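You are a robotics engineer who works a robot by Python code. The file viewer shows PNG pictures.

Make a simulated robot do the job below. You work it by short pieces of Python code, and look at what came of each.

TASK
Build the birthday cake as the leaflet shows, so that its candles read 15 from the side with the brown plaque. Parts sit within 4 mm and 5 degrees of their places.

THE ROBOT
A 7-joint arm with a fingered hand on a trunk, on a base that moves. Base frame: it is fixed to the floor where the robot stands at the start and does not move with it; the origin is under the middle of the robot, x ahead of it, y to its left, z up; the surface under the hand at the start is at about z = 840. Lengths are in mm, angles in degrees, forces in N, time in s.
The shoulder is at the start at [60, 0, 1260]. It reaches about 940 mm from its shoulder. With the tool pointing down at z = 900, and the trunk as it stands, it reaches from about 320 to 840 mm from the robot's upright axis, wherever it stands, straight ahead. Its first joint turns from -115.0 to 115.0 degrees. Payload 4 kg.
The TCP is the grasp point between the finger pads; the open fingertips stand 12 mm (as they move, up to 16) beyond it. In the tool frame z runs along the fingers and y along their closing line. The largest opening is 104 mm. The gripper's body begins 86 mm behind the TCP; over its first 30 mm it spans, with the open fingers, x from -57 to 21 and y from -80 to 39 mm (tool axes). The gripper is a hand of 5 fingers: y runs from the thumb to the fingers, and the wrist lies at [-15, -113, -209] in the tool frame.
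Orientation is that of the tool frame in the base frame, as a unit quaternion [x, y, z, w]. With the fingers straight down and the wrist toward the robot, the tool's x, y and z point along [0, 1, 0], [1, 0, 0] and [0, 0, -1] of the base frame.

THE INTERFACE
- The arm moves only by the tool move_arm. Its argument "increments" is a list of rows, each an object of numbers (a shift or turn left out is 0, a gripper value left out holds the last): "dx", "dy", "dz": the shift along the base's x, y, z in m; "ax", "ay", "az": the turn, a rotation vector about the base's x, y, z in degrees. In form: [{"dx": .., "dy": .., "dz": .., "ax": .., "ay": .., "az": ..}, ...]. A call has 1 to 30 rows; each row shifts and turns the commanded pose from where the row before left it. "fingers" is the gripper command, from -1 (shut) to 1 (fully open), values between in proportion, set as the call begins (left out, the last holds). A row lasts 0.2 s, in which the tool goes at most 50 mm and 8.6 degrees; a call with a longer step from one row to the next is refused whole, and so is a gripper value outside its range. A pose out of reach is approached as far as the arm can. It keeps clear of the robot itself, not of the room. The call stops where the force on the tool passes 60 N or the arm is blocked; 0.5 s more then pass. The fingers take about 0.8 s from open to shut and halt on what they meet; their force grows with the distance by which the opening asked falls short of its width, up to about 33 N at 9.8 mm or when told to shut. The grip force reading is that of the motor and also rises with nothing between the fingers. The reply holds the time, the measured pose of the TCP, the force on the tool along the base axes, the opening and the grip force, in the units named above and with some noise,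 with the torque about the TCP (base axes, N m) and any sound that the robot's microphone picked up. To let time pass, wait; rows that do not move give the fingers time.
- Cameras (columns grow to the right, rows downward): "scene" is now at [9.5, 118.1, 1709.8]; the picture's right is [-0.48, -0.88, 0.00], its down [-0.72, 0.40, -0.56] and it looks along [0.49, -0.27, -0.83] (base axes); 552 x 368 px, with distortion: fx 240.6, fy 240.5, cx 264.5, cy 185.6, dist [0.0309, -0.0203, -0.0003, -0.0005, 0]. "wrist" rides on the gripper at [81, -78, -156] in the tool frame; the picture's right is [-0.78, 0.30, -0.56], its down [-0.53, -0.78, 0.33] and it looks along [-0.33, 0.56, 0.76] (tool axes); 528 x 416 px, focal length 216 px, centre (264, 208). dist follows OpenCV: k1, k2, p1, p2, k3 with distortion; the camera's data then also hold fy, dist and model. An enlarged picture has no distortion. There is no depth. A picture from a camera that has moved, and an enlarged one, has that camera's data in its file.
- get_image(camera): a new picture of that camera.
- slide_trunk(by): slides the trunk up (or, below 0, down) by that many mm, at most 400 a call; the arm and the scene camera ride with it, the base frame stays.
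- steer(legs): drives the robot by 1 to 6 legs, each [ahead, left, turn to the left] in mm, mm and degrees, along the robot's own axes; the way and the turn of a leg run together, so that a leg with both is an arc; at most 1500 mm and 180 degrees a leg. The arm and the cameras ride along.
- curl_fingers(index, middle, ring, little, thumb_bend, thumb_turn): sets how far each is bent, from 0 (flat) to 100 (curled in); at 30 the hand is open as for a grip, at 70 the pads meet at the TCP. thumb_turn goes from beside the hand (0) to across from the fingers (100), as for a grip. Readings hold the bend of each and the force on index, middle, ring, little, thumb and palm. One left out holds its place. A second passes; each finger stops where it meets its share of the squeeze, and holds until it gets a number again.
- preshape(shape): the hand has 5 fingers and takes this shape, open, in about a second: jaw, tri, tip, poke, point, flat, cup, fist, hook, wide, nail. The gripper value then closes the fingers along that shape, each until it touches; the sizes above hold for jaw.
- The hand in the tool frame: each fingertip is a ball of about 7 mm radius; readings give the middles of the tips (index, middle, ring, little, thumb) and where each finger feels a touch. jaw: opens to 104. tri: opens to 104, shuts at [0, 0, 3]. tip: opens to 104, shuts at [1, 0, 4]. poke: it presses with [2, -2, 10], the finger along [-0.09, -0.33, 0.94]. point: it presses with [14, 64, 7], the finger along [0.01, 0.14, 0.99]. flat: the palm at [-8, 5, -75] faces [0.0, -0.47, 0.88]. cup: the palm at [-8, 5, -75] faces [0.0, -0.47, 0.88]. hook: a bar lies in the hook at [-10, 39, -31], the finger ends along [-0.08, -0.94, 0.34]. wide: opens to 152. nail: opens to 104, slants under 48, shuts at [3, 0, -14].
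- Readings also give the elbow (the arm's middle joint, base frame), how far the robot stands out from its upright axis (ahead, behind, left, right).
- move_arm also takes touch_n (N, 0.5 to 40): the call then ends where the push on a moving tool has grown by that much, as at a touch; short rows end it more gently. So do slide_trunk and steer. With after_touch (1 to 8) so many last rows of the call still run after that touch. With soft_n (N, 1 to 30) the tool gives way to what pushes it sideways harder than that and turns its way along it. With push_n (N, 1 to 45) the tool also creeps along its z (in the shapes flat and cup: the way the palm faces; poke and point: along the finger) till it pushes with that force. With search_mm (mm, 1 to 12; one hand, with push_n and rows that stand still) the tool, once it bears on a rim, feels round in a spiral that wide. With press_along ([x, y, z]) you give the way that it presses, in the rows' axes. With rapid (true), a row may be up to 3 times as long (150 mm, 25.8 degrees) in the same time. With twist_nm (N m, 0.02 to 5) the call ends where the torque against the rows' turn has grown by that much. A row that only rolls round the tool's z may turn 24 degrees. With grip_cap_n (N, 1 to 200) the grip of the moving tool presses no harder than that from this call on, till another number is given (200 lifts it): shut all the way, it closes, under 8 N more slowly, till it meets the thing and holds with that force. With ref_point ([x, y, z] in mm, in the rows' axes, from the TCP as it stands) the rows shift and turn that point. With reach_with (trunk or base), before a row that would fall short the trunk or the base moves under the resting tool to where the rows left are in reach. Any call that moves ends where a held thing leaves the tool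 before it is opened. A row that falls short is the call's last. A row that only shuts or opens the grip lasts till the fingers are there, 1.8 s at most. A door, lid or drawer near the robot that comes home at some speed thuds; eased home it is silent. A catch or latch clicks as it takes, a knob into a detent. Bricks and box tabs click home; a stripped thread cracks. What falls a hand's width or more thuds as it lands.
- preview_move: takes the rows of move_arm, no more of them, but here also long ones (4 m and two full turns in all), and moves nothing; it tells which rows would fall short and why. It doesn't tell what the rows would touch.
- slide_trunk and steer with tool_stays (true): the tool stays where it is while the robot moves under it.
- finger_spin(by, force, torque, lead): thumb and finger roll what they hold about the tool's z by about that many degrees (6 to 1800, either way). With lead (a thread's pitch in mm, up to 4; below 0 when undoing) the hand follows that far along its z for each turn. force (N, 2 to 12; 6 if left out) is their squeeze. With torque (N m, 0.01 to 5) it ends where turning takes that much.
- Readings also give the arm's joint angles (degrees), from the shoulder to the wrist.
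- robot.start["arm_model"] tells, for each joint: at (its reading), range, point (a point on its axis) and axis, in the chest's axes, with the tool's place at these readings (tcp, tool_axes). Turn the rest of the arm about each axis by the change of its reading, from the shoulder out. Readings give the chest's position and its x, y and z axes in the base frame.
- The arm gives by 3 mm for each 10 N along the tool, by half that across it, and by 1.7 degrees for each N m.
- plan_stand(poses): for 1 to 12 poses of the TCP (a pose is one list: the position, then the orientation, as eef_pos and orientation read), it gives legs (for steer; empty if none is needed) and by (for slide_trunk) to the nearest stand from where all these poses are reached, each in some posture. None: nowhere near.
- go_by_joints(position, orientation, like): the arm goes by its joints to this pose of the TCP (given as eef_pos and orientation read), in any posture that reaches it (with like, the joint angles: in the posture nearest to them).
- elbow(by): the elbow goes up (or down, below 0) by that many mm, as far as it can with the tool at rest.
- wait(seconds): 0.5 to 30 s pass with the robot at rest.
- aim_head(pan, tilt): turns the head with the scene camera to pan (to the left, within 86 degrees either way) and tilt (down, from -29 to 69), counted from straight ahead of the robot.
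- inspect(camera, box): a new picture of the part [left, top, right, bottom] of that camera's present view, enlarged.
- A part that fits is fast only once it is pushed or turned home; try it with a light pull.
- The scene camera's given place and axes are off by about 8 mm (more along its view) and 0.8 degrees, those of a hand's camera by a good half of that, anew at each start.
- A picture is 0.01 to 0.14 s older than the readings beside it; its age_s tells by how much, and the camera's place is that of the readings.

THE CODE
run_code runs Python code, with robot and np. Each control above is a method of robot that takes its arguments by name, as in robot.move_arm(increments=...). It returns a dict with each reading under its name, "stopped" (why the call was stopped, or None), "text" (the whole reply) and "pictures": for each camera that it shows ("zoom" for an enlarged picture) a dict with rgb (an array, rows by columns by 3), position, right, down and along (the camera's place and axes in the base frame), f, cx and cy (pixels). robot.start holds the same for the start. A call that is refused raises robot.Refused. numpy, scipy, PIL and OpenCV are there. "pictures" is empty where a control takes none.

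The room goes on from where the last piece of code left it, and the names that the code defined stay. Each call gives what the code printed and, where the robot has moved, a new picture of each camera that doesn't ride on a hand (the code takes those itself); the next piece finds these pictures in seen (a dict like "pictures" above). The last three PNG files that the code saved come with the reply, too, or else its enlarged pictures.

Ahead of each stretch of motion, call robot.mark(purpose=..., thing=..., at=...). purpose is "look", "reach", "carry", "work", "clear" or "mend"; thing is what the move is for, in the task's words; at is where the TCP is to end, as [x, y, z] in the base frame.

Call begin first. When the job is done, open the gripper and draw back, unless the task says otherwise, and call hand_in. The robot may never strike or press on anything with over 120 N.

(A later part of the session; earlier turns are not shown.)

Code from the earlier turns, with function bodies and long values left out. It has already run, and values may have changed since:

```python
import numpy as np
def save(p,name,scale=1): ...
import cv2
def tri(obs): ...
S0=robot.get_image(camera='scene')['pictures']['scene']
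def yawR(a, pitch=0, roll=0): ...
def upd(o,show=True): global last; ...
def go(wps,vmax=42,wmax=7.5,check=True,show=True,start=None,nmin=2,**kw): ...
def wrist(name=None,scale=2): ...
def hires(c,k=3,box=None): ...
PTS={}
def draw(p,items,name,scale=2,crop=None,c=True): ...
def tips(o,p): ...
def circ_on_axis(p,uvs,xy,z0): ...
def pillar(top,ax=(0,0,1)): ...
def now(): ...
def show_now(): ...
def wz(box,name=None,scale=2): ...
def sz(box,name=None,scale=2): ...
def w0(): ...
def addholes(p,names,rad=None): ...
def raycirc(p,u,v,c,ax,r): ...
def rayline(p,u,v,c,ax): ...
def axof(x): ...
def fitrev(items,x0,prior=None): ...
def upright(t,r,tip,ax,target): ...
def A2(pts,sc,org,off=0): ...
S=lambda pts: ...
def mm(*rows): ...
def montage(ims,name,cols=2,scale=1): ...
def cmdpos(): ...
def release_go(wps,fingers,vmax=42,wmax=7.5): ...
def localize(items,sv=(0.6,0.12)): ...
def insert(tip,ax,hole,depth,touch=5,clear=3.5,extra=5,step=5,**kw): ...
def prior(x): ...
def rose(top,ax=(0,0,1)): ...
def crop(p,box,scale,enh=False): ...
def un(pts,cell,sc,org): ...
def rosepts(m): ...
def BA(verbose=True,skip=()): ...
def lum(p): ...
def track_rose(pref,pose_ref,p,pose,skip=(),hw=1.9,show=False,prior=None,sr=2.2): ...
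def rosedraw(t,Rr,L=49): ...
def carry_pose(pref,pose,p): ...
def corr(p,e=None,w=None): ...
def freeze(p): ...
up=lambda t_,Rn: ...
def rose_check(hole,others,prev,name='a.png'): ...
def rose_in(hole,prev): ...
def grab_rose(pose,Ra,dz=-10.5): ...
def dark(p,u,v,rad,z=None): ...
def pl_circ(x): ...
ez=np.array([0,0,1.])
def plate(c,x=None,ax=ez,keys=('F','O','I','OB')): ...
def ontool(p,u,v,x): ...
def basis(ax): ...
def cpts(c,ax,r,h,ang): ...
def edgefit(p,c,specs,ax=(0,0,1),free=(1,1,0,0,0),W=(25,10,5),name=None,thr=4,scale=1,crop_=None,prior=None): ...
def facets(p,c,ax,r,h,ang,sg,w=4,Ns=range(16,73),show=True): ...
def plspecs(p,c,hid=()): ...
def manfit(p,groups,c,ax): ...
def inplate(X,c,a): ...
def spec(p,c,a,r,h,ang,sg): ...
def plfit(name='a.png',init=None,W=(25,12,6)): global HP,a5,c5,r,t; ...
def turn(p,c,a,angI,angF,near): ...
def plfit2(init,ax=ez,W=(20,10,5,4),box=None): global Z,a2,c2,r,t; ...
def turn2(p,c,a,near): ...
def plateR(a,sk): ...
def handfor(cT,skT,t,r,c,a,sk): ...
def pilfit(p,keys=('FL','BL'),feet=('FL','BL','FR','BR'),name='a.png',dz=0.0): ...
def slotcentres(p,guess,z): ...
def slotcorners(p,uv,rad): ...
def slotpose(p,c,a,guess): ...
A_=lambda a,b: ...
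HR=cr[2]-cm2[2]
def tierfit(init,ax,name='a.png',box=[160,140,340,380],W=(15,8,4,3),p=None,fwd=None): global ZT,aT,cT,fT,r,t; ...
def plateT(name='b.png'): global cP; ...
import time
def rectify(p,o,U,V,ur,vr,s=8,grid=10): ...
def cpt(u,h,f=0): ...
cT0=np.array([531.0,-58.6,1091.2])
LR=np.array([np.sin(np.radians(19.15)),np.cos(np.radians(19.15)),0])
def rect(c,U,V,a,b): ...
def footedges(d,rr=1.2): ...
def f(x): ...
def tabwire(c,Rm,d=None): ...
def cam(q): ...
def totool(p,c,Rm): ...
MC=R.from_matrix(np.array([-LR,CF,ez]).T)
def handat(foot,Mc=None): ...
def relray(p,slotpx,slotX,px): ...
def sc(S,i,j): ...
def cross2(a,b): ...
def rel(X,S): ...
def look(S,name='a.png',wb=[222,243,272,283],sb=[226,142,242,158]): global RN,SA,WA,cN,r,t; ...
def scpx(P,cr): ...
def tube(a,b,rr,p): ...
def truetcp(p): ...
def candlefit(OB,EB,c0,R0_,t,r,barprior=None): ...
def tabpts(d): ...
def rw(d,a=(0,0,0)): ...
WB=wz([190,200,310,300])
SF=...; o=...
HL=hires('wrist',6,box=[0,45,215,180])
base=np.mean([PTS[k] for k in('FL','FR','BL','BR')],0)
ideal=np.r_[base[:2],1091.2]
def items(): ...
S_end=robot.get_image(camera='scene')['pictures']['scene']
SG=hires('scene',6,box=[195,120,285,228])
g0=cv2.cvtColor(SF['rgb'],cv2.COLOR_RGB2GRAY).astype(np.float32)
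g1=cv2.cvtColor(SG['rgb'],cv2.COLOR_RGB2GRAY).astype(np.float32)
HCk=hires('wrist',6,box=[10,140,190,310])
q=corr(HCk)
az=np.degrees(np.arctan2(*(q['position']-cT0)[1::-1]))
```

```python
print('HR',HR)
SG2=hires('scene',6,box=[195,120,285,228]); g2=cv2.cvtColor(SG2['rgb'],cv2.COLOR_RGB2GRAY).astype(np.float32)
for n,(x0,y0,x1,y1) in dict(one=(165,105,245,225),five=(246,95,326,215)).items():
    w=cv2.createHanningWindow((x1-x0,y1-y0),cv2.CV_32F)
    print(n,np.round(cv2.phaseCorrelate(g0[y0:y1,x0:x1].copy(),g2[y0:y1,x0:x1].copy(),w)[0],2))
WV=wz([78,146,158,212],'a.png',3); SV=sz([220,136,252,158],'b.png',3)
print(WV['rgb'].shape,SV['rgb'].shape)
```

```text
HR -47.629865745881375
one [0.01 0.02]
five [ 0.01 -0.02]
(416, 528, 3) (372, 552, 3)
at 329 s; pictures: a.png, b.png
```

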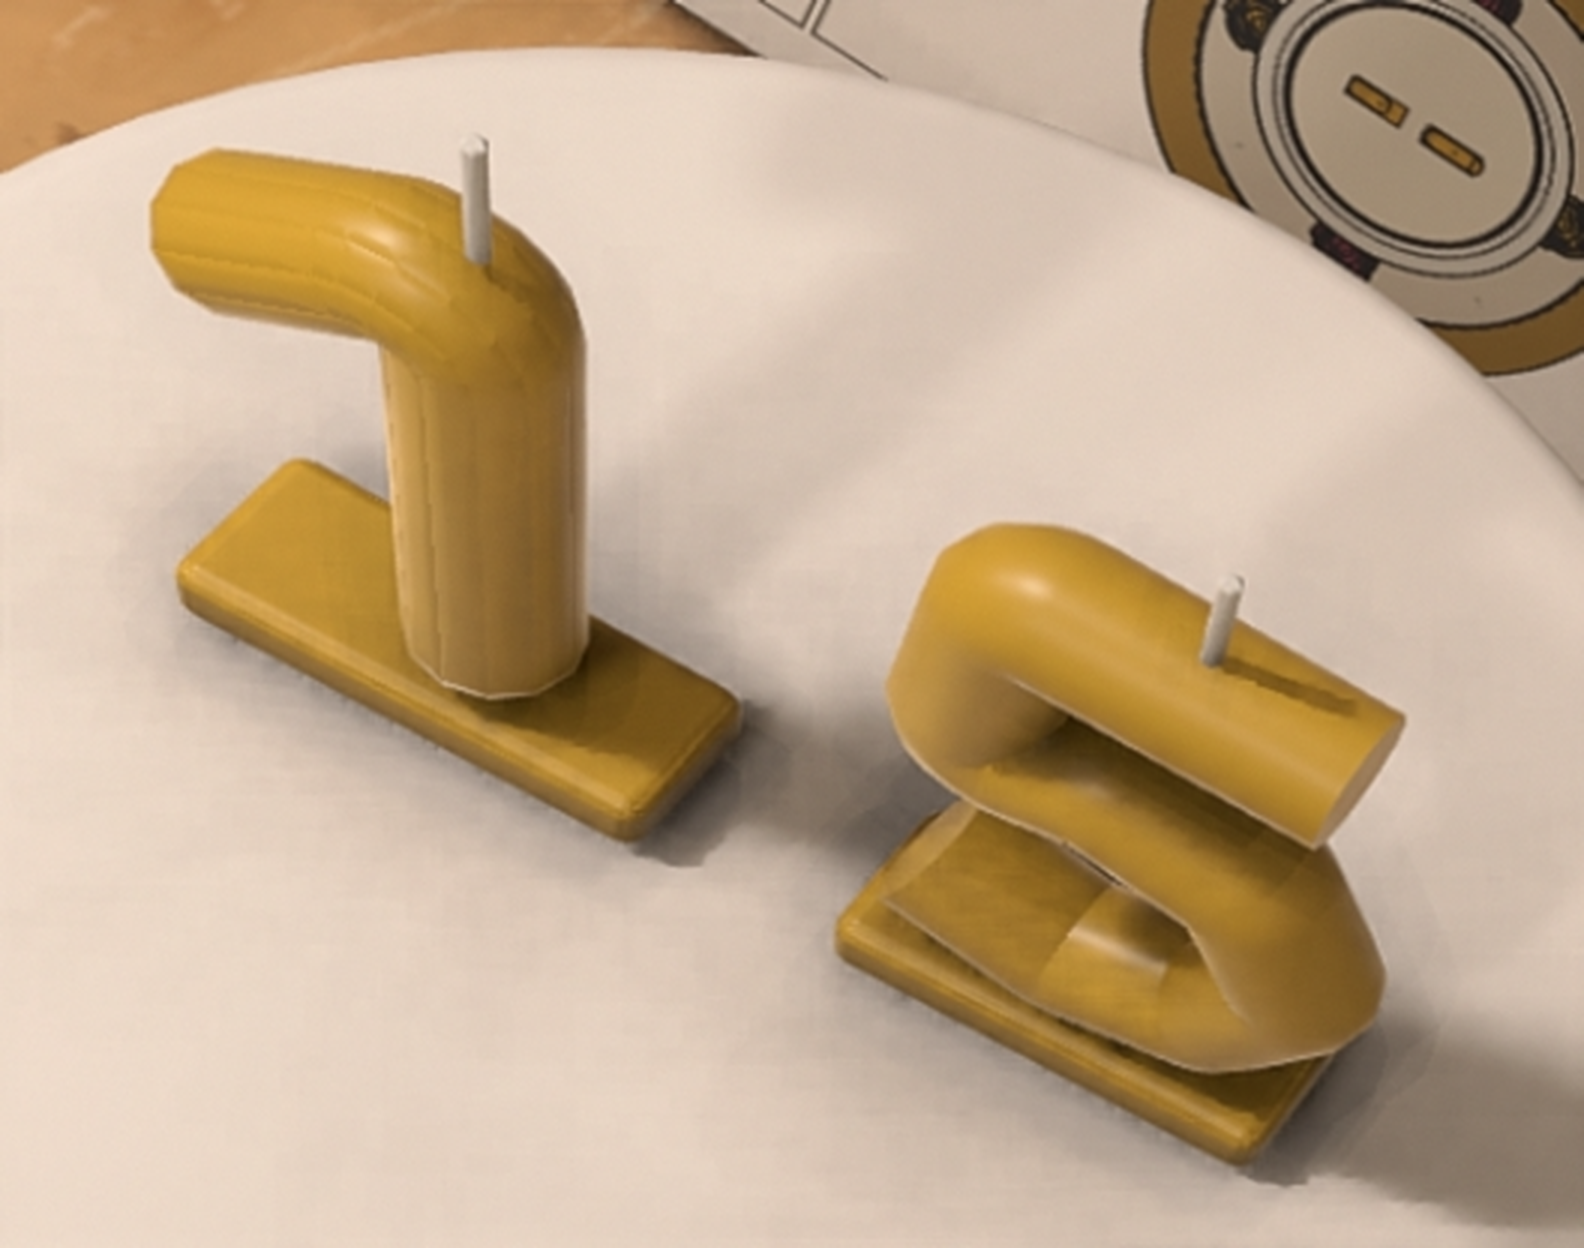

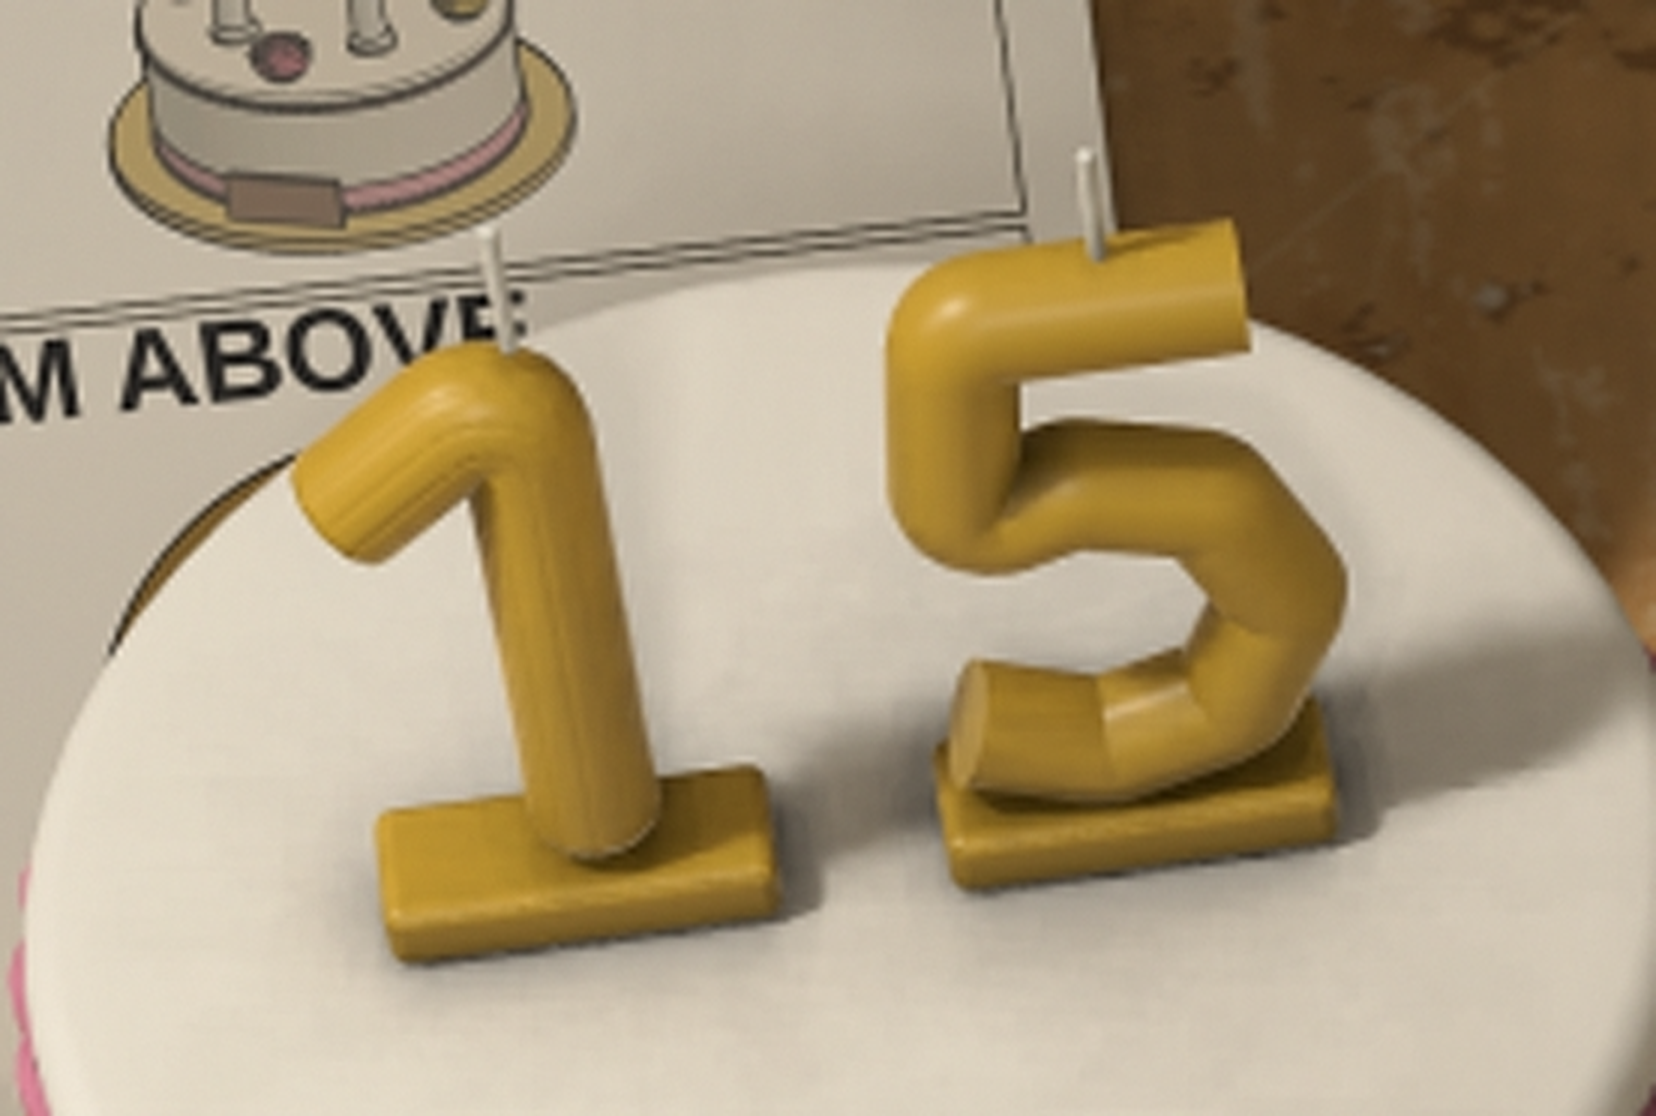

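```python
def T(w,s): 
    X,e=tri([(corr(WV),w[0]/3,w[1]/3),(corr(SV),s[0]/3,s[1]/3)]); return rel(X,ideal),e
P={'1 wick':T((474,143),(487,232)),'1 L':T((192,574),(395,914)),'1 R':T((629,812),(768,871)),
   '5 wick':T((1231,583),(1086,154)),'5 L':T((848,934),(959,845)),'5 R':T((1243,1137),(1325,797))}
for k,v in P.items(): print(k,v[0].round(1),v[1])
for n in '15':
    L,R_,W=P[n+' L'][0],P[n+' R'][0],P[n+' wick'][0]; m=(L+R_)/2; d=R_-L
    ax=W-m-[1.6,5.4,0]
    print(n,'foot centre off ideal u,f: %.1f %.1f'%(m[0]-(-21.05 if n=='1' else 21.05),m[1]+5.4),'turn %.1f'%np.degrees(np.arctan2(d[1],d[0])),'lean u,f: %.1f %.1f'%tuple(np.degrees(ax[:2]/ax[2])))
```

```text
1 wick [-17.2   0.   69.6] [0.33, 0.33]
1 L [-33.   -5.1   5.4] [0.14, 0.14]
1 R [-5.  -5.4  5.2] [0.34, 0.34]
5 wick [25.5 -0.1 69.8] [0.31, 0.31]
5 L [ 9.7 -5.7  5.5] [0.14, 0.14]
5 R [37.3 -5.1  5. ] [0.47, 0.47]
1 foot centre off ideal u,f: 2.0 0.2 turn -0.6 lean u,f: 0.2 -0.1
5 foot centre off ideal u,f: 2.4 -0.0 turn 1.2 lean u,f: 0.3 -0.0
at 329 s; pictures: none, as the robot has not moved
```

Request:
hand_in()

```text
Handed in.
```

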